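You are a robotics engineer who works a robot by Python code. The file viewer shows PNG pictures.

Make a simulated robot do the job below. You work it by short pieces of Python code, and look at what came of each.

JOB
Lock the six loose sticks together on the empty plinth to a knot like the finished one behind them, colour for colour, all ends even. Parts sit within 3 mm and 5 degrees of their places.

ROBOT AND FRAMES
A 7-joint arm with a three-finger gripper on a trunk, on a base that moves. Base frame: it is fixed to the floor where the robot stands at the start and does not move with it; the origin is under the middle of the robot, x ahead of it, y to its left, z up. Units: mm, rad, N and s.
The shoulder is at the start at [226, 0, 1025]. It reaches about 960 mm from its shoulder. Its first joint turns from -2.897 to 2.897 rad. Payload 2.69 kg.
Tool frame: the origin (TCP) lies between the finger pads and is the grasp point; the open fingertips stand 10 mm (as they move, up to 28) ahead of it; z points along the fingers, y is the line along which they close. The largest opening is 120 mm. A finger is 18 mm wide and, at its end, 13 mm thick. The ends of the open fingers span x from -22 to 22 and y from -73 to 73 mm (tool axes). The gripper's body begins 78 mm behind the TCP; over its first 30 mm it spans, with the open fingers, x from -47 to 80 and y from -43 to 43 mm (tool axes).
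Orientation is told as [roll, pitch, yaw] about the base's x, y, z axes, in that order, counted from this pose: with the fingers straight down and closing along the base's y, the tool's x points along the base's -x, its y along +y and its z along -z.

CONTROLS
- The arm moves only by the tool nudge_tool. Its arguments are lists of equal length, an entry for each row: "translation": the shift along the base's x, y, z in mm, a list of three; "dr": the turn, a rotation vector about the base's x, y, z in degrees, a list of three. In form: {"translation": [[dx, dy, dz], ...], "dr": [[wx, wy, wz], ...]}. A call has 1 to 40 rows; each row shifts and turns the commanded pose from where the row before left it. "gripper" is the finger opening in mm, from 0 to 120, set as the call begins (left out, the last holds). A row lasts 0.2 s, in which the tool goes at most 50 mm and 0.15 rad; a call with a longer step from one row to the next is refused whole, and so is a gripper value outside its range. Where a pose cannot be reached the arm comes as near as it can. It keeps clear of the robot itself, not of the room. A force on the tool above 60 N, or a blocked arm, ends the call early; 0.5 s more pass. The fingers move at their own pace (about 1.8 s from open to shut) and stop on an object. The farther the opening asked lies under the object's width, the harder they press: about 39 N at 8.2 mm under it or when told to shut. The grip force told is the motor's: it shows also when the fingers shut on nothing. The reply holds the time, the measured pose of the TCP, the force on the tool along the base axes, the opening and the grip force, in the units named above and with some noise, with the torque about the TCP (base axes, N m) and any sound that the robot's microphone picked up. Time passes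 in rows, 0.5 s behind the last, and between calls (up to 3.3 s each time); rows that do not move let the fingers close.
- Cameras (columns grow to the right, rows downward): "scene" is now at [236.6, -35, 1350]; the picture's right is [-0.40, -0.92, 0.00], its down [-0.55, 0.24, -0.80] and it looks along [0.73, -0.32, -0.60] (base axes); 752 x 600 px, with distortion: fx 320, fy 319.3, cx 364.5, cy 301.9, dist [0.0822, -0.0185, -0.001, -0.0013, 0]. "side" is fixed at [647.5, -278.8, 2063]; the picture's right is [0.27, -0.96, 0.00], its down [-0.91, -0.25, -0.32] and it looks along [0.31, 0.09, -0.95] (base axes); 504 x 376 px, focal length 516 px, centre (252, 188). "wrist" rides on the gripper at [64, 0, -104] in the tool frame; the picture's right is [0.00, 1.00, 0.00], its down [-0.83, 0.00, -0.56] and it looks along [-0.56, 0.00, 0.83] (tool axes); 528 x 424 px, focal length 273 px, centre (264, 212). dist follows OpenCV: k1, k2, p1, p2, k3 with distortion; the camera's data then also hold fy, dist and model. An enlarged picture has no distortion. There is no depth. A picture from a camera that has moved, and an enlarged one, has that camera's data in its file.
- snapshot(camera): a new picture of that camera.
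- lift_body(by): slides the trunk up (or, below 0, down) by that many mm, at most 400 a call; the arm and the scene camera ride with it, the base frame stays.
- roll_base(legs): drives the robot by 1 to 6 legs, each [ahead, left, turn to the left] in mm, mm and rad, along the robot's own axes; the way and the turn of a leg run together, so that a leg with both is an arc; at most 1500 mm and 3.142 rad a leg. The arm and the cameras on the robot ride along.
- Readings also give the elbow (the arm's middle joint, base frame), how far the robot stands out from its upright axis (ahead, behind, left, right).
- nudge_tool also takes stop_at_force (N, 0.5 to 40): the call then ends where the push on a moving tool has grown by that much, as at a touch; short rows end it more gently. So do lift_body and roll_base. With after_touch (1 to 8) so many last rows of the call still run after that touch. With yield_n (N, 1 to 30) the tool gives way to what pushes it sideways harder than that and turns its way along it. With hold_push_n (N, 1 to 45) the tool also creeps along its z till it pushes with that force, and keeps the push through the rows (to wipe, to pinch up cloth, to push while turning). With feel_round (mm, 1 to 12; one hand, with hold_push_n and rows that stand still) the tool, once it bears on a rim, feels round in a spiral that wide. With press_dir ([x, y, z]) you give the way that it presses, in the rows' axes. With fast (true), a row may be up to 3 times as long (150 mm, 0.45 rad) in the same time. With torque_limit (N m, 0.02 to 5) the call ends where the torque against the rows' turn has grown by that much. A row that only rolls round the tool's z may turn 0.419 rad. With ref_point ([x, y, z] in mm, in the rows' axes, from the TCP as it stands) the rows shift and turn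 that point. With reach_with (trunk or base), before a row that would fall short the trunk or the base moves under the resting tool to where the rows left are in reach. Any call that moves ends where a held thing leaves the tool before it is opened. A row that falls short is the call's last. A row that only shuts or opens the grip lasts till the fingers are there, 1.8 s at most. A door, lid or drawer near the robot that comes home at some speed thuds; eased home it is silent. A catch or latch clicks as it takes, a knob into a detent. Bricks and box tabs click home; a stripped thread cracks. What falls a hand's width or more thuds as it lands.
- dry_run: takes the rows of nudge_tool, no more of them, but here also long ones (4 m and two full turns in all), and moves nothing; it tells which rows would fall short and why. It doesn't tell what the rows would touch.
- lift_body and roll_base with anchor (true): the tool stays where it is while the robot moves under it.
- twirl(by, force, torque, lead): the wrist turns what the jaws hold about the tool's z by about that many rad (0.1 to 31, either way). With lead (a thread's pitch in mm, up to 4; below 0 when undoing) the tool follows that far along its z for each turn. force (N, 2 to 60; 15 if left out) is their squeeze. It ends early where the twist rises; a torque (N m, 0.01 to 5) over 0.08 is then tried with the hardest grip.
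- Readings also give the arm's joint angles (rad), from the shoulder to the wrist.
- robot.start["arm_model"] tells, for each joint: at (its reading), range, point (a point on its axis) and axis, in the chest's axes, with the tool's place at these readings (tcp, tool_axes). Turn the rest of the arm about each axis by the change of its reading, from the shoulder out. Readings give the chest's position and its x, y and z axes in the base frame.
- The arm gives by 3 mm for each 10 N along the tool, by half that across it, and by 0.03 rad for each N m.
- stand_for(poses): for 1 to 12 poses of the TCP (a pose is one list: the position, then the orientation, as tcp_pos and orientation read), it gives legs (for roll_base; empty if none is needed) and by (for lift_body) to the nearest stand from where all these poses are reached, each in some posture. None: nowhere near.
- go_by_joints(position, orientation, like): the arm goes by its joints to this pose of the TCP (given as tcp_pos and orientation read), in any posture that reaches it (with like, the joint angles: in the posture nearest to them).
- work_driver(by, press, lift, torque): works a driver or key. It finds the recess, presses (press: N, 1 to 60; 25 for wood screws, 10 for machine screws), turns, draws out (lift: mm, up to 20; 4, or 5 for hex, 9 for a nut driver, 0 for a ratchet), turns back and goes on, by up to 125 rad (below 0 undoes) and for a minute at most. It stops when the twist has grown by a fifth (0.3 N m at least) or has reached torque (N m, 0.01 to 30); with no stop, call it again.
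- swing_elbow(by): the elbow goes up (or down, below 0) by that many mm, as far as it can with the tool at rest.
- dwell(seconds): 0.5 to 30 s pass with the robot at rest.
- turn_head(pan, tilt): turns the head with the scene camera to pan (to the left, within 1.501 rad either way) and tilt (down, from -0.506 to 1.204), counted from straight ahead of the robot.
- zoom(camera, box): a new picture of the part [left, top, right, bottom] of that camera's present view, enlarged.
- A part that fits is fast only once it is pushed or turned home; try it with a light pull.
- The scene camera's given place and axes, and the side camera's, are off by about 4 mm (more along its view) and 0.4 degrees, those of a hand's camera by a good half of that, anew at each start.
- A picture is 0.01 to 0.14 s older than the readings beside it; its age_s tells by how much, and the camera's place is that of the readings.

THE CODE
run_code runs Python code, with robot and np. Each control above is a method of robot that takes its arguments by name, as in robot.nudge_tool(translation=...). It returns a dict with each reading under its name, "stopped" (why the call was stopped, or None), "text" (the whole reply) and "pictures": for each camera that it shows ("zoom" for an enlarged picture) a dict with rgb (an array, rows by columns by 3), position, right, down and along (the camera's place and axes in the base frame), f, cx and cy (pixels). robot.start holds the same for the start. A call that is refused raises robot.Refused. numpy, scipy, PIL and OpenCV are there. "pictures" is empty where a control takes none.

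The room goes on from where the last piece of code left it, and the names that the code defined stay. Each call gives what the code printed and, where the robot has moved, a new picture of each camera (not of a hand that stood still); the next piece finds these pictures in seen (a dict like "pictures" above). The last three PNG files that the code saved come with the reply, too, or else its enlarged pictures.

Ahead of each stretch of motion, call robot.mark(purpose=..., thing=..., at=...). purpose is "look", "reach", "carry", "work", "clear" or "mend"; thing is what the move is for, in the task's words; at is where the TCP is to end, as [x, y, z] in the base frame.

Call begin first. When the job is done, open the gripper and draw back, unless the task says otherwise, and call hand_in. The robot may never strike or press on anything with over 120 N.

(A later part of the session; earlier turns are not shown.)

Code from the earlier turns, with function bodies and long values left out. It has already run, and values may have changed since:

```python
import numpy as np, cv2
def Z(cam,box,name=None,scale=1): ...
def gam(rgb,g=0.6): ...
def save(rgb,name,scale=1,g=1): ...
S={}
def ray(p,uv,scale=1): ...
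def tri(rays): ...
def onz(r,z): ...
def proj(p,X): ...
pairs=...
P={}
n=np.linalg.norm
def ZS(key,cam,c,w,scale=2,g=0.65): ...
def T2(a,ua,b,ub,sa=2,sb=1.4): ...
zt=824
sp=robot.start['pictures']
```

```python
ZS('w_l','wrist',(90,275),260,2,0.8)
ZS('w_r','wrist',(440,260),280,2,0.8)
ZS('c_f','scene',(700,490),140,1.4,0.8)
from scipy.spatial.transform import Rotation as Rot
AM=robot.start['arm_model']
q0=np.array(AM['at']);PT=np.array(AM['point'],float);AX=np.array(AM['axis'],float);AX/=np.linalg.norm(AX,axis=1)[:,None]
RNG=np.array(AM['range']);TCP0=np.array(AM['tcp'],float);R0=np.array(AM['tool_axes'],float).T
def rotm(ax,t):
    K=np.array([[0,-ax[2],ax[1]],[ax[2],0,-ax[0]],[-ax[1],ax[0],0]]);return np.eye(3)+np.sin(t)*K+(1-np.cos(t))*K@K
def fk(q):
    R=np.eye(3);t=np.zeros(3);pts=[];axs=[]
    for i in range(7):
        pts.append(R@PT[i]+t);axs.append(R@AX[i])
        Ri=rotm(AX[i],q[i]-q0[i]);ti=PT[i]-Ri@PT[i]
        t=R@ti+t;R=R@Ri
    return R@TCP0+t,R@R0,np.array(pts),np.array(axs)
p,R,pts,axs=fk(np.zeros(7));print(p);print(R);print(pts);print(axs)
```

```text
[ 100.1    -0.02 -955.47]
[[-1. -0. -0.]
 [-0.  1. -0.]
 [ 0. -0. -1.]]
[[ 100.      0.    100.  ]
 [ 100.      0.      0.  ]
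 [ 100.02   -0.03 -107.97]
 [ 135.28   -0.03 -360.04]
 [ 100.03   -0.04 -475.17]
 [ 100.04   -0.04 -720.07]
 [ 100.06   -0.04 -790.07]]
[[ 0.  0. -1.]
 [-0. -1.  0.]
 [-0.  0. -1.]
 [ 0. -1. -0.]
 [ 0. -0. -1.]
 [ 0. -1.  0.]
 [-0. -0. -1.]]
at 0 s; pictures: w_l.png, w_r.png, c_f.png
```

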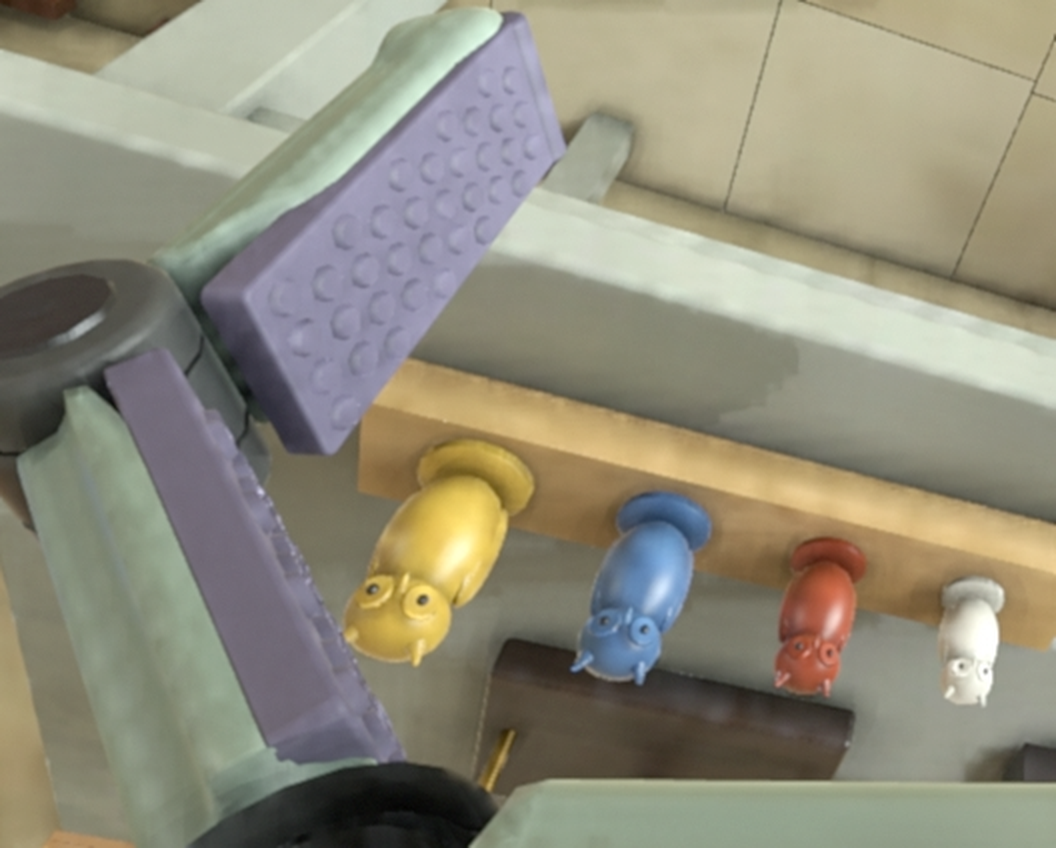

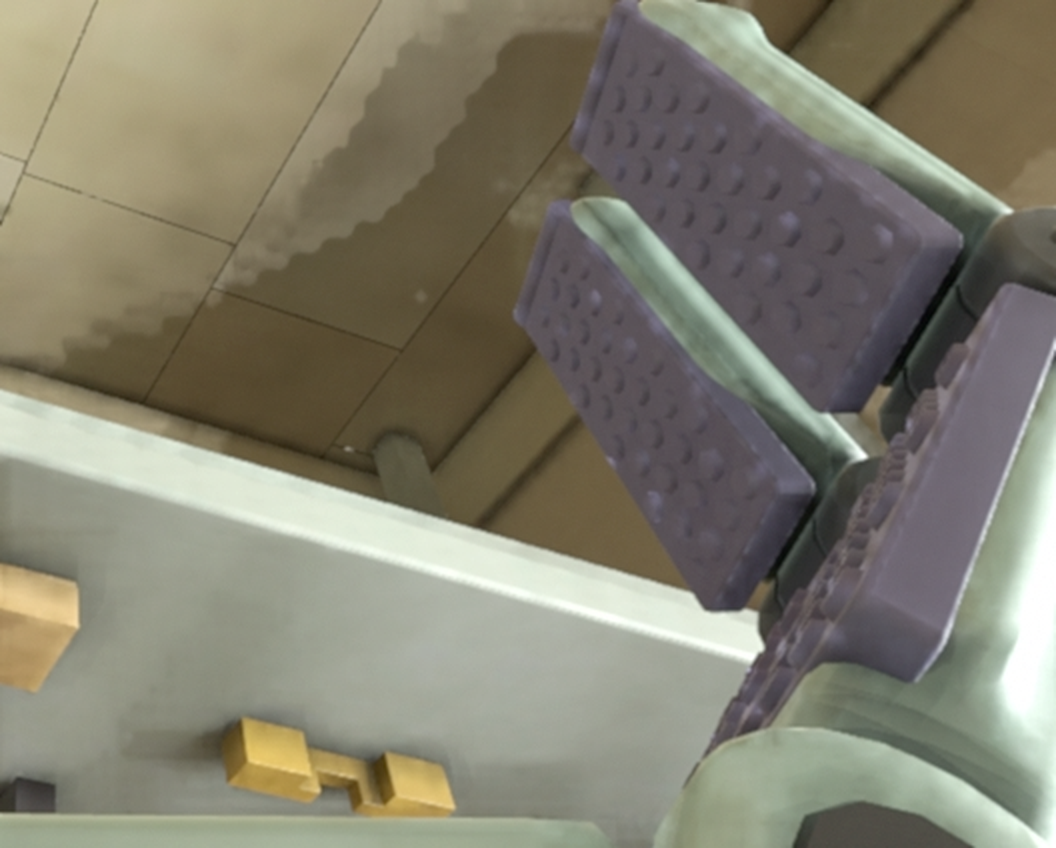

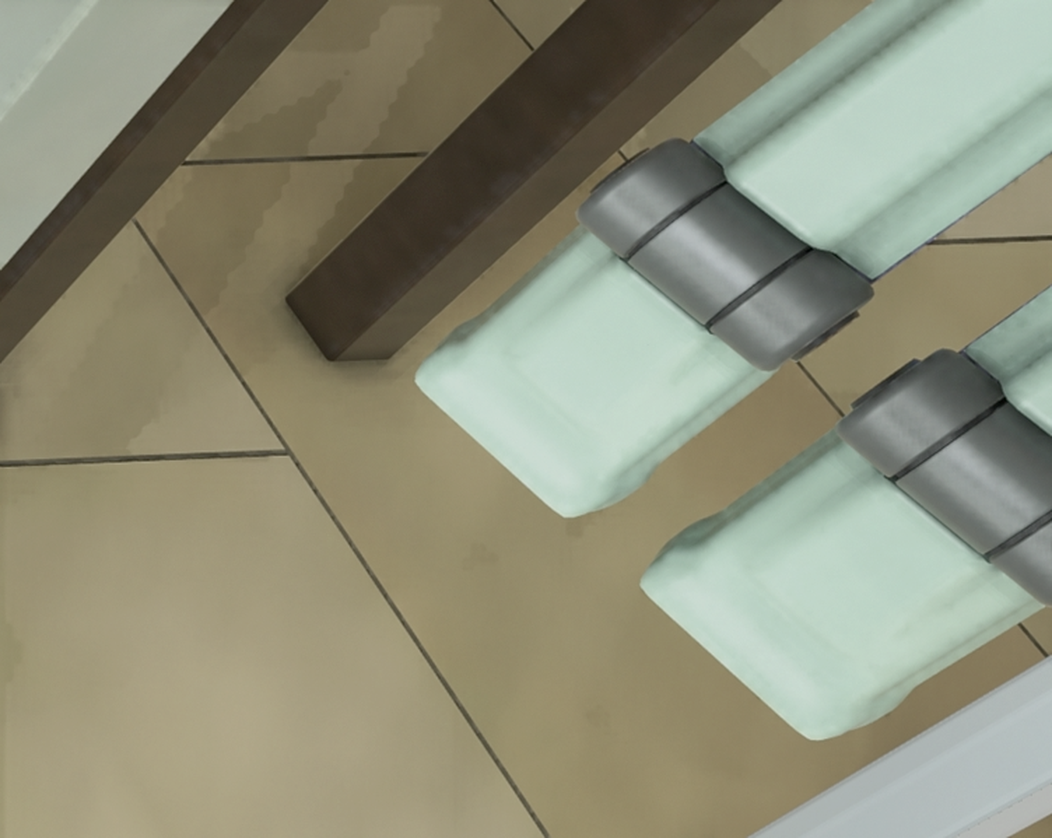

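```python
def onplane(r,p0,nn):
    o,d=r;return o+d*((np.array(p0)-o)@nn)/(d@nn)
RD=np.diag([-1.,1,-1])
def ori2R(o): return Rot.from_euler('xyz',o).as_matrix()@RD
def R2ori(R): return Rot.from_matrix(R@RD).as_euler('xyz')
tp=np.array(robot.start['tcp_pos']);tR=ori2R(robot.start['orientation'])
for uv in [(522,14),(565,152),(245,292),(335,452)]:
    X=onplane(ray(S['w_l'],uv,2),tp+tR@[0,-60,0],tR[:,1]);print('L',tR.T@(X-tp))
for uv in [(618,3),(572,145),(925,255),(828,410),(553,203),(515,317),(783,492),(703,608)]:
    X=onplane(ray(S['w_r'],uv,2),tp+tR@[0,60,0],tR[:,1]);print('R',tR.T@(X-tp))
TH=np.radians(-21.0)
Bv=np.array([np.cos(TH),np.sin(TH),0]);Av=np.array([-np.sin(TH),np.cos(TH),0]);Zv=np.array([0,0,1.])
RT=np.stack([Bv,Av,Zv],1)
def tf(X): return np.array(X)@RT
def ft(x): return RT@np.array(x,float)
X,e=tri([ray(sp['side'],(176,17)),ray(sp['scene'],(168,212))]);print('rail corner',X,tf(X),e)
for k in P: print(k,tf(P[k]))
ZS('s_c','side',(150,70),190)
ZS('c_c','scene',(170,260),230,1.4)
```

```text
L [ 12.27 -60.     5.3 ]
L [ -5.71 -60.     5.66]
L [ 13.44 -60.   -42.35]
L [ -3.63 -60.   -41.97]
R [24.87 60.    3.97]
R [ 7.28 60.    4.18]
R [ 24.56  60.   -44.06]
R [  9.24  60.   -43.39]
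R [-0.86 60.    4.32]
R [-18.95  60.     4.79]
R [  0.05  60.   -43.49]
R [-17.11  60.   -42.14]
rail corner [1408.91  134.84  948.09] [1267.01  630.8   948.09] [np.float64(1.4101470898605364), np.float64(1.4101470898606794)]
d1 far-left [959.01 134.63 823.53]
d1 near-left [934.85 139.94 824.33]
d1 far-right [929.04   8.26 823.59]
d1 near-right [904.83  13.7  824.48]
y1 far-left [1161.17  151.86  823.28]
y1 near-left [1135.93  153.91  824.5 ]
y1 far-right [1149.86   22.66  822.94]
y1 near-right [1124.53   24.64  823.97]
y2 far-left [810.49  80.2  824.72]
y2 near-left [785.77  80.74 825.2 ]
pl far-left [942.62 308.99 831.84]
pl near-left [897.85 308.75 832.85]
pl far-right [942.53 238.64 831.33]
pl near-right [898.13 238.35 831.86]
so far-left [933.81 300.48 832.09]
so near-left [906.94 299.96 832.21]
so far-right [934.05 248.02 831.42]
so near-right [907.16 248.09 831.46]
at 0 s; pictures: s_c.png, c_c.png
```

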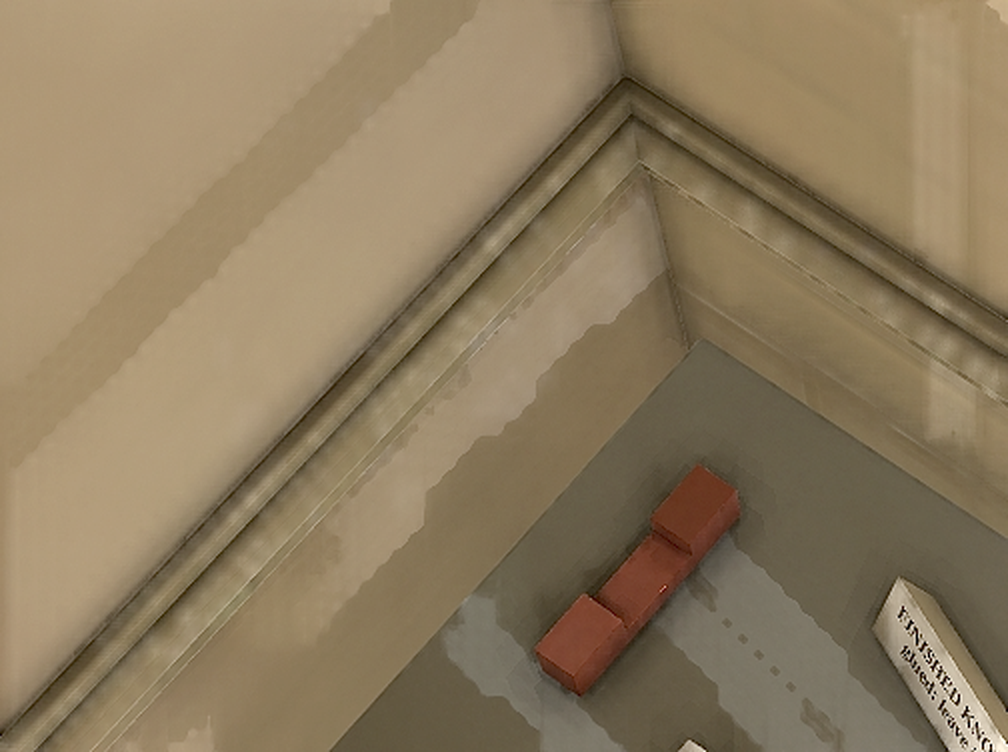

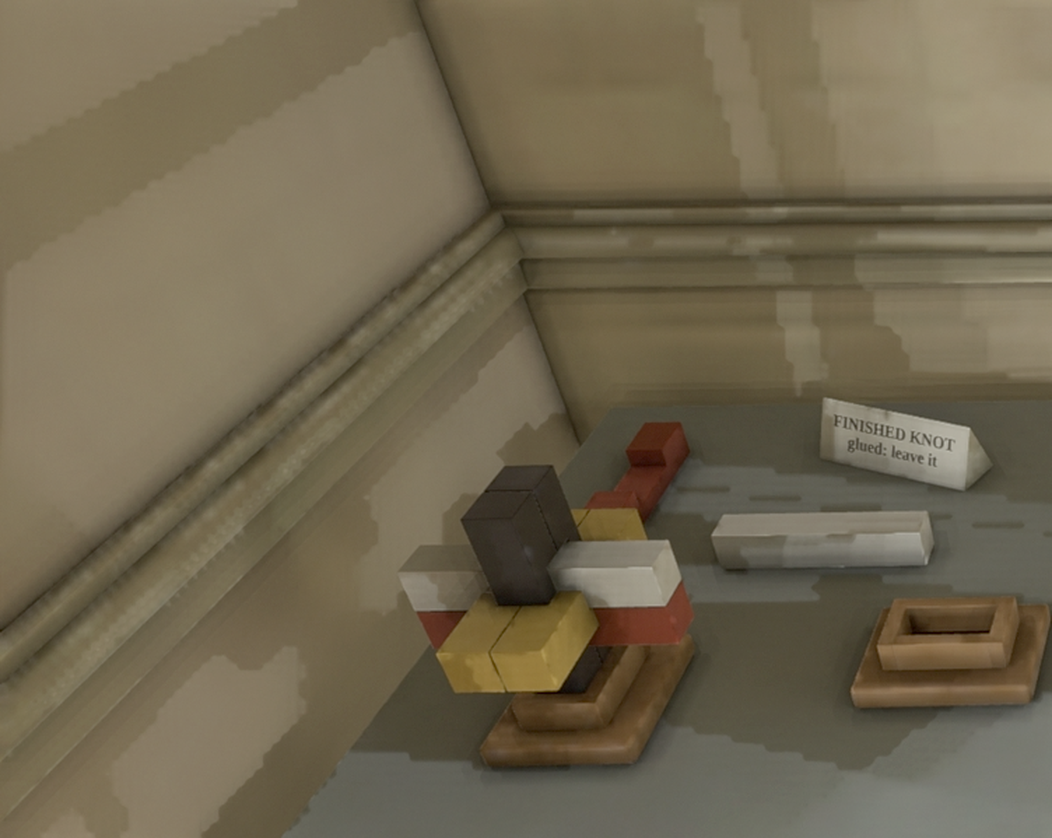

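```python
def Rtool(yaw=0,tilt=0,head=0):
    # table frame. yaw: roll about vertical of the upright hand; then tilt (deg) nose toward direction 'head' (deg from +b)
    Ry=Rot.from_euler('z',yaw,degrees=True).as_matrix()@RD
    h=np.radians(head);ax=np.array([np.sin(h),-np.cos(h),0])
    return rotm(ax,np.radians(tilt))@Ry
print(Rtool(0,30)[:,2])
def ik(pt,Rt,q,q3=None,it=60):
    q=np.array(q,float)
    if q3 is not None:q[2]=q3
    for _ in range(it):
        p,R,pts,axs=fk(q)
        e=np.r_[(pt-p)/300,Rot.from_matrix(Rt@R.T).as_rotvec()]
        if n(e)<1e-5:break
        J=np.array([np.r_[np.cross(axs[i],p-pts[i])/300,axs[i]] for i in range(7)]).T
        if q3 is not None:J[:,2]=0
        dq=J.T@np.linalg.solve(J@J.T+1e-4*np.eye(6),e)
        m=np.abs(dq).max()
        if m>0.4:dq*=0.4/m
        q+=dq
    return q,n(e)
wrap=lambda x:(x+np.pi)%(2*np.pi)-np.pi
def margin(q): return np.minimum(q-RNG[:,0],RNG[:,1]-q)
def sols(pt,Rt,stand,q3s=np.radians([30,45,60,75,90,105,120,135])):
    bb,aa,hd,zz=stand;Rb=rotm(Zv,np.radians(hd));c=np.array([bb,aa,zz])+Rb@[128,0,0]
    pc=Rb.T@(np.array(pt)-c);Rc=Rb.T@Rt;out=[]
    for q3 in q3s:
        for s in ([-0.5,1.5,1,1.5,1.2,1.6,0],[-0.5,1.5,1,1.5,0,1.2,0],[-1.2,1.3,1,2.2,-1.5,1.2,0]):
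            q,e=ik(pc,Rc,s,q3)
            if e<1e-3:
                q=wrap(q)
                if q[5]<0: q[5]*=-1;q[4]=wrap(q[4]+np.pi);q[6]=wrap(q[6]+np.pi)
                if q[3]>0.25: out.append((margin(q)[:6].min(),q,c+Rb@fk(q)[2][3]));break
    return out
keys={'D2pick':((1010,-124,835),Rtool(180,-25)),'D2place':((897,287,940),Rtool(180,65)),
'D1pick':((935,74,833),Rtool(-103,20,-103)),'D1place':((900,262,880),Rtool(180,70)),
'Rpick':((1052,527,830),Rtool(0)),'Rin':((775,274,890),Rtool(0)),'Rpl':((872,274,885),Rtool(0)),
'Y1pickR':((1137,40,843),Rtool(85)),'Y1pickL':((1147,135,843),Rtool(-95)),'Y2pickL':((797,65,830),Rtool(-90)),'Y2pickR':((797,-35,830),Rtool(90)),
'YplR':((908,225,905),Rtool(90)),'YplL':((933,322,905),Rtool(-90)),'WpickR':((1032,330,832),Rtool(90)),'WpickL':((1032,432,832),Rtool(-90))}
for st in [(270,200,0,1025),(300,200,0,1025),(330,200,0,1025)]:
    print('stand',st)
    for k,(pt,Rt) in keys.items():
        o=sols(pt,Rt,st)
        if not o: print('  ',k,'none');continue
        b=max(o,key=lambda x:x[0]);print('  ',k,round(b[0],2),b[1],'elbow',b[2].round(0),'ok q3:',[int(round(np.degrees(x[1][2]))) for x in o if x[0]>0])
```

```text
[ 0.5   0.   -0.87]
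stand (270, 200, 0, 1025)
   D2pick 0.31 [ 0.15  1.81  2.09  0.78  0.71  1.7  -0.81] elbow [ 843.  117. 1093.] ok q3: [75, 90, 105, 120, 135]
   D2place -0.19 [-0.95  0.3   0.52  2.76  2.65  1.83 -0.08] elbow [591. 300. 690.] ok q3: []
   D1pick 0.48 [-0.88  1.69  1.57  1.96  1.23  1.27 -2.38] elbow [ 753.  453. 1066.] ok q3: [60, 75, 90, 105]
   D1place -0.21 [-1.45  2.13  2.09  2.77 -2.96  1.12 -2.2 ] elbow [ 567.  509. 1201.] ok q3: []
   Rpick 0.41 [-1.1   1.65  1.57  1.14  1.5   1.6   3.11] elbow [ 691.  505. 1052.] ok q3: [60, 75, 90, 105, 120, 135]
   Rin 0.1 [-1.57  1.87  1.31  2.47  1.18  1.49  2.22] elbow [ 532.  541. 1140.] ok q3: [75]
   Rpl 0.24 [-1.28  1.6   1.31  2.19  1.39  1.77  2.21] elbow [ 633.  535. 1044.] ok q3: [75, 90]
   Y1pickR 0.39 [-0.27  1.66  1.57  1.03  1.49  1.62  0.9 ] elbow [ 853.  263. 1058.] ok q3: [60, 75, 90, 105, 120, 135]
   Y1pickL 0.39 [-0.44  1.67  1.57  1.08  1.49  1.62 -2.12] elbow [ 837.  321. 1059.] ok q3: [60, 75, 90, 105, 120, 135]
   Y2pickL 0.18 [-0.79  1.91  1.57  2.39  1.33  1.33 -3.14] elbow [ 762.  416. 1145.] ok q3: [75, 90]
   Y2pickR 0.34 [-0.46  1.81  1.57  2.22  1.38  1.43 -0.18] elbow [ 827.  323. 1111.] ok q3: [75, 90]
   YplR 0.26 [-1.1   1.67  1.31  2.08  1.36  1.75  0.57] elbow [ 689.  504. 1068.] ok q3: [75, 90]
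   YplL 0.21 [-1.24  1.63  1.31  1.94  1.42  1.79 -2.29] elbow [ 648.  528. 1056.] ok q3: [75, 90]
   WpickR 0.44 [-1.04  1.68  1.57  1.6   1.46  1.57  1.01] elbow [ 708.  492. 1065.] ok q3: [75, 90, 105, 120]
   WpickL 0.43 [-1.14  1.67  1.57  1.46  1.47  1.58 -1.89] elbow [ 679.  511. 1060.] ok q3: [75, 90, 105, 120]
stand (300, 200, 0, 1025)
   D2pick 0.31 [ 0.03  1.75  1.83  1.    0.91  1.7  -0.99] elbow [ 883.  156. 1080.] ok q3: [75, 90, 105, 120, 135]
   D2place -0.27 [-1.03  0.27  0.52  2.84  2.59  1.88 -0.08] elbow [608. 298. 686.] ok q3: []
   D1pick 0.46 [-0.93  1.7   1.57  2.07  1.23  1.24 -2.44] elbow [ 770.  464. 1073.] ok q3: [60, 75, 90, 105]
   D1place -0.28 [-1.24  2.39  2.36  2.85 -2.81  1.25 -2.54] elbow [ 637.  441. 1272.] ok q3: []
   Rpick 0.41 [-1.2   1.65  1.57  1.28  1.49  1.59  3.06] elbow [ 690.  522. 1054.] ok q3: [60, 75, 90, 105, 120, 135]
   Rin 0.01 [-1.73  2.12  1.31  2.55  1.05  1.25  2.33] elbow [ 512.  504. 1221.] ok q3: [75]
   Rpl 0.28 [-1.35  1.64  1.31  2.28  1.35  1.73  2.19] elbow [ 638.  543. 1057.] ok q3: [75]
   Y1pickR 0.4 [-0.35  1.67  1.57  1.21  1.47  1.61  0.8 ] elbow [ 876.  290. 1062.] ok q3: [60, 75, 90, 105, 120, 135]
   Y1pickL 0.4 [-0.52  1.68  1.57  1.25  1.47  1.6  -2.21] elbow [ 856.  349. 1063.] ok q3: [60, 75, 90, 105, 120, 135]
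   Y2pickL 0.09 [-0.8   1.99  1.57  2.47  1.3   1.25  3.08] elbow [ 783.  411. 1170.] ok q3: [75, 90]
   Y2pickR 0.27 [-0.44  1.85  1.57  2.3   1.36  1.39 -0.26] elbow [ 856.  317. 1124.] ok q3: [75, 90]
   YplR 0.3 [-1.17  1.71  1.31  2.17  1.31  1.71  0.53] elbow [ 698.  514. 1083.] ok q3: [75]
   YplL 0.24 [-1.31  1.65  1.31  2.03  1.38  1.77 -2.32] elbow [ 653.  537. 1064.] ok q3: [75, 90]
   WpickR 0.46 [-1.12  1.7   1.57  1.72  1.45  1.55  0.97] elbow [ 716.  506. 1070.] ok q3: [75, 90, 105]
   WpickL 0.44 [-1.23  1.68  1.57  1.58  1.46  1.57 -1.93] elbow [ 682.  525. 1064.] ok q3: [75, 90, 105, 120]
stand (330, 200, 0, 1025)
   D2pick 0.38 [-0.03  1.78  1.83  1.17  0.89  1.63 -1.07] elbow [ 913.  176. 1092.] ok q3: [75, 90, 105, 120, 135]
   D2place -0.34 [-1.13  0.24  0.52  2.91  2.49  1.92 -0.09] elbow [624. 298. 683.] ok q3: []
   D1pick 0.4 [-0.97  1.73  1.57  2.17  1.23  1.2  -2.49] elbow [ 788.  473. 1081.] ok q3: [75, 90]
   D1place -0.35 [-1.37  2.34  2.36  2.92 -2.73  1.27 -2.44] elbow [ 639.  466. 1257.] ok q3: []
   Rpick 0.42 [-1.29  1.66  1.57  1.41  1.48  1.59  3.02] elbow [ 690.  535. 1057.] ok q3: [60, 75, 90, 105, 120]
   Rin -0.06 [-1.48  1.31  1.05  2.63  1.23  2.05  1.98] elbow [619. 548. 948.] ok q3: []
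   Rpl 0.2 [-1.43  1.69  1.31  2.37  1.3   1.66  2.18] elbow [ 640.  548. 1078.] ok q3: [75]
   Y1pickR 0.41 [-0.42  1.69  1.57  1.37  1.46  1.59  0.71] elbow [ 899.  312. 1066.] ok q3: [60, 75, 90, 105, 120]
   Y1pickL 0.42 [-0.6   1.69  1.57  1.41  1.45  1.59 -2.29] elbow [ 874.  372. 1067.] ok q3: [75, 90, 105, 120]
   Y2pickL 0.02 [-0.8   2.09  1.57  2.55  1.26  1.14  3.03] elbow [ 801.  399. 1205.] ok q3: [75, 90]
   Y2pickR 0.2 [-0.42  1.89  1.57  2.37  1.34  1.34 -0.34] elbow [ 884.  308. 1139.] ok q3: [75, 90]
   YplR 0.3 [-1.24  1.77  1.31  2.27  1.25  1.64  0.51] elbow [ 704.  521. 1104.] ok q3: [75]
   YplL 0.28 [-1.39  1.69  1.31  2.13  1.33  1.73 -2.34] elbow [ 655.  545. 1076.] ok q3: [75]
   WpickR 0.45 [-1.19  1.71  1.57  1.84  1.43  1.53  0.93] elbow [ 723.  518. 1076.] ok q3: [75, 90, 105]
   WpickL 0.45 [-1.31  1.69  1.57  1.69  1.45  1.56 -1.96] elbow [ 685.  536. 1069.] ok q3: [75, 90, 105]
at 0 s; pictures: none, as the robot has not moved
```

```python
import time
# fast analytic-like redundancy sweep
def sweep(pt,Rt,sh,q3s=np.radians(np.arange(20,146,12))):
    c=np.array([sh[0]-100,sh[1],sh[2]]);pc=np.array(pt)-c;out=[];q=None
    w=pc-235.4*Rt[:,2]-[100,0,0]
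    if n(w)>719 or n(w)<260: return []
    for q3 in q3s:
        seeds=([q] if q is not None else [])+[[-0.5,1.5,1,1.5,1.2,1.6,0],[-1.2,1.3,1,2.2,2.5,1.2,0]]
        for s in seeds:
            qq,e=ik(pc,Rt,s,q3,it=25)
            if e<1e-3:
                qq=wrap(qq)
                if qq[3]<0.25 or qq[1]<-0.5: continue
                q=qq.copy()
                if qq[5]<0: qq[5]*=-1;qq[4]=wrap(qq[4]+np.pi);qq[6]=wrap(qq[6]+np.pi)
                out.append((margin(qq).min(),qq,c+fk(qq)[2][3]));break
    return out
keys2={'D2far':((1010,-124,835),Rtool(180,-20)),'D2near':((893,-124,835),Rtool(0,32)),'D2pl58':((900,262,940),Rtool(180,58)),'D2pl70':((897,287,940),Rtool(180,70)),
'D1pl_up':((900,262,880),Rtool(180,68)),'D1pl_dn':((900,287,880),Rtool(0,68)),'Rpick':keys['Rpick'],'Rin':keys['Rin'],'Y1R':keys['Y1pickR'],'Y2R':keys['Y2pickR']}
t=time.time()
print(' '*14,*['%8s'%k for k in keys2])
for sb in (380,420,460):
    for sa in (0,100,200,300):
        row=[]
        for k,(pt,Rt) in keys2.items():
            o=[x for x in sweep(pt,Rt,(sb,sa,1025),np.radians([45,65,85,105,125])) if x[2][2]>900]
            row.append('%8.2f'%max([x[0] for x in o]) if o else '       -')
        print('%14s'%str((sb,sa)),*row)
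print(time.time()-t)
r=robot.dry_run(translation=[[300,200,0]],dr=[[0,0,0]]);print(r)
```

```text
D2far   D2near   D2pl58   D2pl70  D1pl_up  D1pl_dn    Rpick      Rin      Y1R      Y2R
      (380, 0)        -     0.43     0.45     0.44    -0.02     0.04        -     0.17        -     0.38
    (380, 100)        -     0.36     0.27     0.24    -0.09    -0.07        -     0.30        -     0.37
    (380, 200)        -     0.34     0.17     0.11    -0.10    -0.10        -     0.24        -     0.36
    (380, 300)        -     0.36     0.16     0.03    -0.05    -0.06    -0.02     0.22        -     0.35
      (420, 0)     0.28     0.30     0.35     0.35    -0.04     0.01        -     0.16        -     0.34
    (420, 100)     0.28     0.30     0.16     0.14    -0.12    -0.11        -     0.22        -     0.39
    (420, 200)        -     0.27     0.05    -0.01        -        -     0.14     0.12        -     0.37
    (420, 300)        -     0.30     0.04        -        -        -    -0.01     0.10        -     0.36
      (460, 0)     0.32     0.18     0.26     0.27    -0.05     0.02        -     0.14     0.38     0.21
    (460, 100)     0.30     0.23     0.06     0.04        -    -0.12        -     0.11     0.39     0.29
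    (460, 200)     0.30     0.21        -        -        -        -     0.03    -0.03     0.41     0.39
    (460, 300)        -     0.28        -        -        -        -     0.09    -0.02        -     0.36
2.7864675521850586
{'stopped': None, 'text': 'every row is in reach', 'every row is in reach': '', 'pictures': {}}
at 0 s; pictures: scene, wrist, side
```

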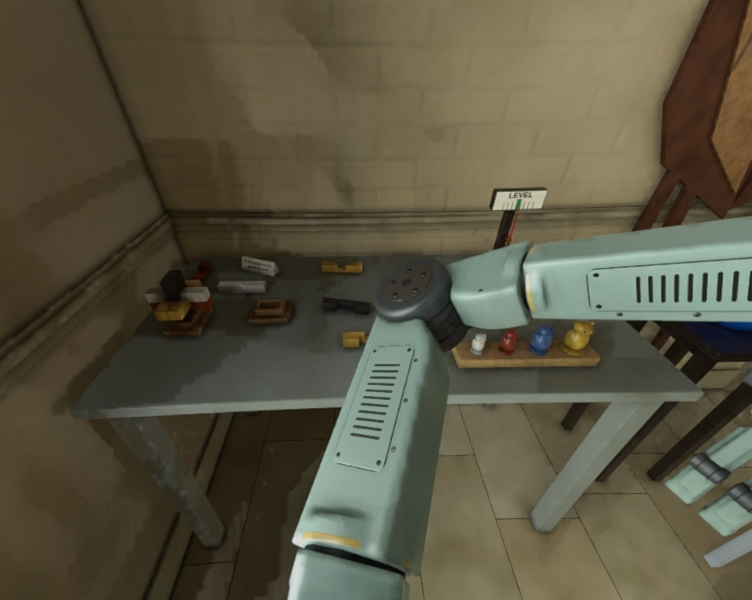

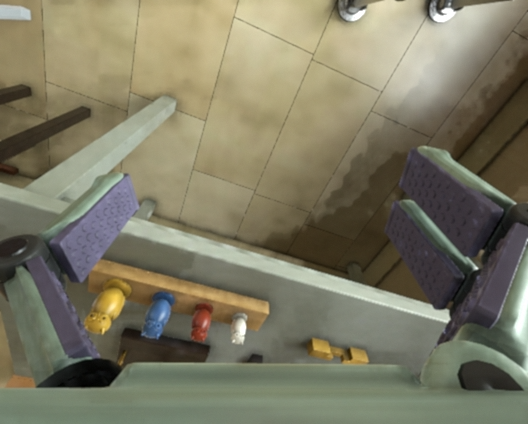

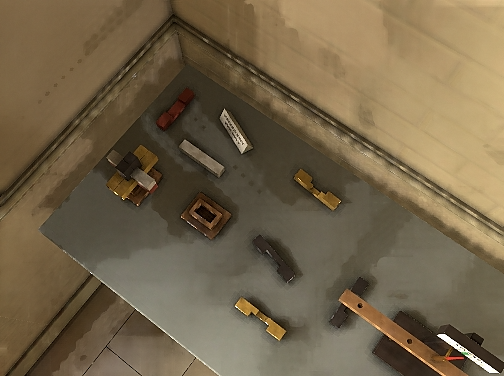

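```python
keys3={'D2far':((1010,-124,835),Rtool(180,-20)),'D2near':((893,-124,835),Rtool(0,32)),'D2pl58':((900,262,940),Rtool(180,58)),
'D1pk_up':((935,74,833),Rtool(-103,22,-103)),'D1pk_dn':((935,74,833),Rtool(-103,22,77)),
'D1pl_up':((900,262,880),Rtool(180,68)),'D1pl_dn':((900,287,880),Rtool(0,68))}
print(' '*20,*['%8s'%k for k in keys3])
for sz in (1025,950):
  for sb in (260,300,340):
    for sa in (0,80,160):
        row=[]
        for k,(pt,Rt) in keys3.items():
            o=[x for x in sweep(pt,Rt,(sb,sa,sz)) if x[2][2]>900]
            row.append('%8.2f'%max([x[0] for x in o]) if o else '       -')
        print('%20s'%str((sb,sa,sz)),*row)
for k,(pt,Rt) in keys3.items():
    print(k)
    for x in sweep(pt,Rt,(300,80,1025)): print('   %.2f'%x[0],x[1],x[2].round(0))
```

```text
D2far   D2near   D2pl58  D1pk_up  D1pk_dn  D1pl_up  D1pl_dn
      (260, 0, 1025)        -     0.52     0.73     0.43     0.41     0.45     0.52
     (260, 80, 1025)        -     0.53     0.66     0.46     0.39     0.23     0.29
    (260, 160, 1025)        -     0.54     0.52     0.48     0.35     0.10     0.14
      (300, 0, 1025)        -     0.51     0.68     0.43     0.36     0.44     0.51
     (300, 80, 1025)        -     0.52     0.54     0.50     0.37     0.23     0.28
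    (300, 160, 1025)        -     0.53     0.45     0.53     0.35     0.09     0.13
      (340, 0, 1025)        -     0.50     0.56     0.48     0.31     0.45     0.48
     (340, 80, 1025)        -     0.51     0.42     0.51     0.32     0.24     0.29
    (340, 160, 1025)        -     0.52     0.32     0.51     0.34     0.08     0.13
       (260, 0, 950)        -     0.53     0.69        -     0.28     0.49     0.49
      (260, 80, 950)        -     0.48     0.70     0.36     0.30     0.38     0.44
     (260, 160, 950)        -     0.46     0.63     0.38     0.28     0.27     0.30
       (300, 0, 950)        -     0.50     0.70     0.34     0.25     0.47     0.48
      (300, 80, 950)        -     0.44     0.59     0.40     0.23     0.35     0.40
     (300, 160, 950)        -     0.40     0.50     0.40     0.26     0.25     0.27
       (340, 0, 950)        -     0.48     0.61     0.38     0.26     0.45     0.46
      (340, 80, 950)        -     0.40     0.47     0.37     0.21     0.32     0.37
     (340, 160, 950)        -     0.35     0.37     0.41     0.19     0.22     0.24
D2far
D2near
   -0.27 [ 0.14  0.74  0.35  1.77 -3.13  1.97  2.68] [562.  30. 781.]
   -0.14 [-0.01  0.79  0.56  1.77  3.    1.96  2.55] [577.  64. 792.]
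   0.02 [-0.16  0.87  0.77  1.77  2.84  1.93  2.41] [592. 101. 813.]
   0.14 [-0.29  1.    0.98  1.77  2.66  1.87  2.25] [609. 140. 846.]
   0.25 [-0.39  1.17  1.19  1.77  2.46  1.76  2.08] [624. 177. 896.]
   0.41 [-0.46  1.39  1.4   1.77  2.25  1.6   1.92] [634. 205. 967.]
   0.52 [-0.47  1.64  1.61  1.77  2.05  1.38  1.78] [ 636.  212. 1050.]
   0.28 [-0.44  1.89  1.82  1.77  1.88  1.16  1.68] [ 627.  195. 1129.]
   0.08 [-0.36  2.09  2.02  1.77  1.73  0.95  1.63] [ 611.  163. 1190.]
   -0.07 [-0.24  2.24  2.23  1.77  1.6   0.77  1.6 ] [ 594.  125. 1231.]
   -0.18 [-0.11  2.34  2.44  1.77  1.47  0.62  1.61] [ 577.   88. 1257.]
D2pl58
   0.21 [-0.72  0.68  0.35  2.02  2.65  1.62  0.02] [498. 238. 766.]
   0.29 [-0.89  0.74  0.56  2.02  2.57  1.56 -0.09] [480. 274. 778.]
   0.38 [-1.06  0.83  0.77  2.02  2.48  1.47 -0.21] [459. 314. 800.]
   0.47 [-1.21  0.97  0.98  2.02  2.39  1.35 -0.35] [436. 358. 837.]
   0.54 [-1.34  1.18  1.19  2.02  2.3   1.18 -0.52] [410. 401. 899.]
   0.54 [-1.42  1.46  1.4   2.02  2.21  0.95 -0.74] [388. 429. 993.]
   0.37 [-1.44  1.8   1.61  2.02  2.19  0.68 -1.01] [ 379.  424. 1105.]
   0.07 [-1.4   2.1   1.82  2.02  2.31  0.44 -1.37] [ 388.  385. 1199.]
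   -0.16 [-1.3   2.32  2.02  2.02  2.66  0.29 -1.9 ] [ 404.  335. 1259.]
   -0.31 [-1.16  2.47  2.23  2.02 -3.1   0.25 -2.56] [ 421.  290. 1293.]
   -0.40 [-1.01  2.56  2.44  2.02 -2.7   0.28 -3.06] [ 436.  253. 1312.]
D1pk_up
   -0.12 [-0.29  1.12  0.35  1.04  2.33  2.12 -1.63] [627. 166. 897.]
   -0.04 [-0.39  1.16  0.56  1.04  2.13  2.05 -1.7 ] [624. 192. 909.]
   0.05 [-0.47  1.22  0.77  1.04  1.93  1.95 -1.75] [620. 217. 926.]
   0.16 [-0.55  1.31  0.98  1.04  1.73  1.85 -1.78] [617. 238. 950.]
   0.27 [-0.6   1.4   1.19  1.04  1.53  1.74 -1.79] [613. 255. 979.]
   0.38 [-0.63  1.52  1.4   1.04  1.33  1.62 -1.77] [ 611.  265. 1012.]
   0.50 [-0.64  1.64  1.61  1.04  1.12  1.51 -1.73] [ 609.  267. 1047.]
   0.41 [-0.62  1.75  1.82  1.04  0.9   1.41 -1.67] [ 609.  260. 1082.]
   0.30 [-0.58  1.86  2.02  1.04  0.69  1.33 -1.58] [ 609.  246. 1113.]
   0.21 [-0.52  1.95  2.23  1.04  0.47  1.27 -1.49] [ 610.  227. 1139.]
   0.12 [-0.45  2.03  2.44  1.04  0.26  1.23 -1.39] [ 612.  204. 1159.]
D1pk_dn
   -0.20 [-0.06  1.01  0.35  1.26 -3.03  2.21 -1.42] [623.  86. 862.]
   -0.20 [-0.17  1.06  0.56  1.26  3.02  2.21 -1.55] [627. 117. 875.]
   -0.17 [-0.28  1.13  0.77  1.26  2.78  2.18 -1.7 ] [631. 148. 895.]
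   -0.11 [-0.36  1.23  0.98  1.26  2.53  2.12 -1.83] [634. 176. 923.]
   -0.02 [-0.43  1.35  1.19  1.26  2.28  2.03 -1.95] [636. 199. 960.]
   0.10 [-0.47  1.5   1.4   1.26  2.04  1.9  -2.04] [ 636.  213. 1004.]
   0.25 [-0.48  1.65  1.61  1.26  1.82  1.76 -2.09] [ 634.  216. 1052.]
   0.37 [-0.46  1.8   1.82  1.26  1.61  1.61 -2.11] [ 631.  207. 1098.]
   0.23 [-0.41  1.93  2.02  1.26  1.41  1.47 -2.11] [ 626.  188. 1138.]
   0.12 [-0.34  2.04  2.23  1.26  1.23  1.34 -2.07] [ 621.  163. 1169.]
   0.04 [-0.24  2.13  2.44  1.26  1.05  1.23 -2.02] [ 616.  135. 1192.]
D1pl_up
   0.19 [-0.75  0.42  0.35  2.08  2.68  1.29  0.16] [438. 192. 710.]
   0.21 [-0.92  0.46  0.56  2.08  2.65  1.26  0.09] [427. 217. 715.]
   0.24 [-1.09  0.52  0.77  2.08  2.62  1.21 -0.01] [414. 247. 725.]
   0.27 [-1.25  0.62  0.98  2.08  2.59  1.14 -0.13] [399. 285. 744.]
   0.30 [-1.38  0.78  1.19  2.08  2.56  1.04 -0.3 ] [382. 332. 779.]
   0.30 [-1.47  1.03  1.4   2.08  2.56  0.9  -0.57] [365. 387. 845.]
   0.23 [-1.5   1.37  1.61  2.08  2.64  0.72 -0.96] [361. 429. 950.]
   0.00 [-1.45  1.72  1.82  2.08  2.86  0.58 -1.5 ] [ 378.  431. 1068.]
   -0.26 [-1.34  2.    2.02  2.08 -3.12  0.54 -2.07] [ 407.  398. 1160.]
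   -0.03 [-1.2   2.2   2.23  2.08 -2.89  0.57 -2.51] [ 437.  354. 1218.]
   -0.16 [-1.04  2.32  2.44  2.08 -2.74  0.63 -2.81] [ 462.  310. 1252.]
D1pl_dn
   0.06 [-0.79  0.44  0.35  2.04  2.62  1.29 -2.94] [438. 203. 714.]
   -0.02 [-0.97  0.48  0.56  2.04  2.59  1.24 -3.02] [425. 229. 720.]
   -0.11 [-1.14  0.55  0.77  2.04  2.56  1.19 -3.12] [410. 259. 731.]
   -0.04 [-1.29  0.65  0.98  2.04  2.53  1.11  3.05] [393. 296. 750.]
   0.13 [-1.42  0.81  1.19  2.04  2.5   1.    2.88] [374. 342. 787.]
   0.37 [-1.5   1.06  1.4   2.04  2.5   0.85  2.62] [356. 393. 853.]
   0.28 [-1.53  1.38  1.61  2.04  2.58  0.66  2.23] [350. 431. 955.]
   0.03 [-1.48  1.71  1.82  2.04  2.84  0.52  1.68] [ 366.  433. 1067.]
   -0.22 [-1.38  1.99  2.02  2.04 -3.08  0.48  1.06] [ 395.  403. 1156.]
   -0.02 [-1.24  2.18  2.23  2.04 -2.81  0.52  0.6 ] [ 426.  362. 1213.]
   -0.14 [-1.08  2.31  2.44  2.04 -2.66  0.59  0.29] [ 454.  321. 1247.]
at 0 s; pictures: none, as the robot has not moved
```

```python
keys3={'D2far':((1010,-124,835),Rtool(180,-22)),'D2pl':((897,287,945),Rtool(180,68)),
'D1pk_up':((935,74,833),Rtool(-103,22,-103)),'D1pl_up':((900,262,880),Rtool(180,68)),'D1pl_hi':((900,262,915),Rtool(180,68)),'D1out':((850,262,895),Rtool(180,68))}
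print(' '*20,*['%8s'%k for k in keys3])
for sz in (1025,):
  for sb in (410,430,450):
    for sa in (-120,-80,-40,0):
        row=[]
        for k,(pt,Rt) in keys3.items():
            o=[x for x in sweep(pt,Rt,(sb,sa,sz),np.radians(np.arange(40,146,6))) if x[2][2]>880 or x[2][0]<570]
            row.append('%8.2f'%max([x[0] for x in o]) if o else '       -')
        print('%20s'%str((sb,sa,sz)),*row)
for k,(pt,Rt) in keys3.items():
    print(k)
    for x in sweep(pt,Rt,(440,-70,1025),np.radians(np.arange(56,130,12))): print('   %.2f'%x[0],x[1],x[2].round(0))
```

```text
D2far     D2pl  D1pk_up  D1pl_up  D1pl_hi    D1out
   (410, -120, 1025)     0.28     0.71     0.45     0.65     0.64     0.55
    (410, -80, 1025)     0.28     0.59     0.48     0.54     0.53     0.43
    (410, -40, 1025)     0.30     0.48     0.47     0.43     0.42     0.33
      (410, 0, 1025)     0.29     0.38     0.50     0.34     0.33     0.23
   (430, -120, 1025)     0.30     0.67     0.47     0.61     0.60     0.52
    (430, -80, 1025)     0.31     0.55     0.47     0.50     0.49     0.40
    (430, -40, 1025)     0.31     0.44     0.47     0.39     0.38     0.29
      (430, 0, 1025)     0.30     0.33     0.51     0.30     0.28     0.19
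   (450, -120, 1025)     0.30     0.63     0.47     0.57     0.56     0.49
    (450, -80, 1025)     0.31     0.51     0.46     0.46     0.45     0.37
    (450, -40, 1025)     0.31     0.40     0.49     0.35     0.34     0.25
      (450, 0, 1025)     0.31     0.29     0.52     0.25     0.24     0.15
D2far
   -0.23 [-0.34  1.31  0.98  1.03  1.89  2.23 -0.63] [783.  20. 951.]
   -0.12 [-0.39  1.41  1.19  1.03  1.68  2.12 -0.66] [783.  37. 980.]
   -0.00 [-0.43  1.52  1.4   1.03  1.47  2.01 -0.66] [ 782.   47. 1013.]
   0.12 [-0.43  1.64  1.61  1.03  1.27  1.89 -0.63] [ 781.   49. 1049.]
   0.22 [-0.42  1.76  1.82  1.03  1.08  1.78 -0.59] [ 779.   43. 1083.]
   0.30 [-0.38  1.86  2.02  1.03  0.89  1.69 -0.52] [ 776.   30. 1114.]
   0.21 [-0.32  1.95  2.23  1.03  0.7   1.61 -0.45] [ 774.   11. 1139.]
D2pl
   0.50 [-1.77  0.85  0.98  2.07  1.96  1.15  0.13] [412. 213. 801.]
   0.50 [-1.9   1.04  1.19  2.07  1.87  0.94  0.04] [368. 241. 855.]
   0.50 [-1.99  1.32  1.4   2.07  1.77  0.65 -0.06] [329. 264. 943.]
   0.50 [-2.01  1.67  1.61  2.07  1.65  0.31 -0.16] [ 318.  269. 1058.]
   0.17 [-1.97  1.99  1.82  2.07 -1.27  0.02  2.57] [ 344.  250. 1164.]
   -0.07 [-1.86  2.23  2.02  2.07 -1.63  0.28  2.78] [ 386.  220. 1235.]
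   -0.23 [-1.72  2.4   2.23  2.07 -1.7   0.47  2.72] [ 428.  191. 1275.]
D1pk_up
   -0.04 [-1.04  1.13  0.98  1.55  1.67  2.05 -1.78] [635. 203. 889.]
   0.13 [-1.13  1.28  1.19  1.55  1.49  1.87 -1.78] [620. 231. 935.]
   0.32 [-1.18  1.47  1.4   1.55  1.3   1.68 -1.75] [609. 248. 994.]
   0.49 [-1.19  1.67  1.61  1.55  1.09  1.5  -1.67] [ 605.  250. 1059.]
   0.30 [-1.17  1.87  1.82  1.55  0.87  1.33 -1.56] [ 608.  235. 1122.]
   0.13 [-1.1   2.03  2.02  1.55  0.64  1.21 -1.42] [ 617.  209. 1172.]
   -0.00 [-1.    2.17  2.23  1.55  0.42  1.13 -1.28] [ 630.  177. 1209.]
D1pl_up
   0.45 [-1.76  0.59  0.98  2.12  2.1   1.2   0.26] [428. 148. 737.]
   0.45 [-1.9   0.75  1.19  2.12  2.05  1.04  0.16] [390. 182. 770.]
   0.45 [-1.99  1.    1.4   2.12  1.98  0.8   0.02] [347. 224. 836.]
   0.45 [-2.02  1.35  1.61  2.12  1.97  0.48 -0.21] [321. 262. 945.]
   0.41 [-1.96  1.72  1.82  2.12  2.45  0.16 -0.93] [ 335.  273. 1069.]
   0.15 [-1.85  2.01  2.02  2.12 -2.19  0.23 -2.76] [ 378.  258. 1164.]
   -0.12 [-1.71  2.21  2.23  2.12 -1.98  0.44 -3.12] [ 426.  233. 1223.]
D1pl_hi
   0.44 [-1.75  0.71  0.98  2.13  2.06  1.19  0.16] [424. 180. 764.]
   0.44 [-1.89  0.89  1.19  2.13  2.    1.    0.06] [381. 213. 808.]
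   0.44 [-1.98  1.16  1.4   2.13  1.93  0.74 -0.09] [339. 249. 888.]
   0.44 [-2.01  1.52  1.61  2.13  1.92  0.4  -0.32] [ 320.  271. 1007.]
   0.08 [-1.96  1.88  1.82  2.13  2.78  0.1  -1.4 ] [ 342.  263. 1127.]
   -0.06 [-1.85  2.15  2.02  2.13 -2.01  0.26 -3.07] [ 386.  236. 1210.]
   -0.17 [-1.7   2.33  2.23  2.13 -1.91  0.46  2.99] [ 431.  206. 1258.]
D1out
   0.35 [-1.89  0.57  0.98  2.21  2.02  1.28  0.28] [402. 139. 732.]
   0.35 [-2.03  0.73  1.19  2.21  1.96  1.11  0.19] [357. 169. 767.]
   0.35 [-2.13  1.01  1.4   2.21  1.88  0.84  0.08] [305. 209. 838.]
   0.35 [-2.16  1.4   1.61  2.21  1.83  0.46 -0.1 ] [271. 244. 961.]
   0.35 [-2.11  1.8   1.82  2.21  2.4   0.08 -0.9 ] [ 289.  250. 1099.]
   -0.08 [-1.99  2.11  2.02  2.21 -1.87  0.27 -3.09] [ 340.  233. 1195.]
   -0.14 [-1.83  2.31  2.23  2.21 -1.83  0.5   3.03] [ 393.  209. 1250.]
at 0 s; pictures: none, as the robot has not moved
```

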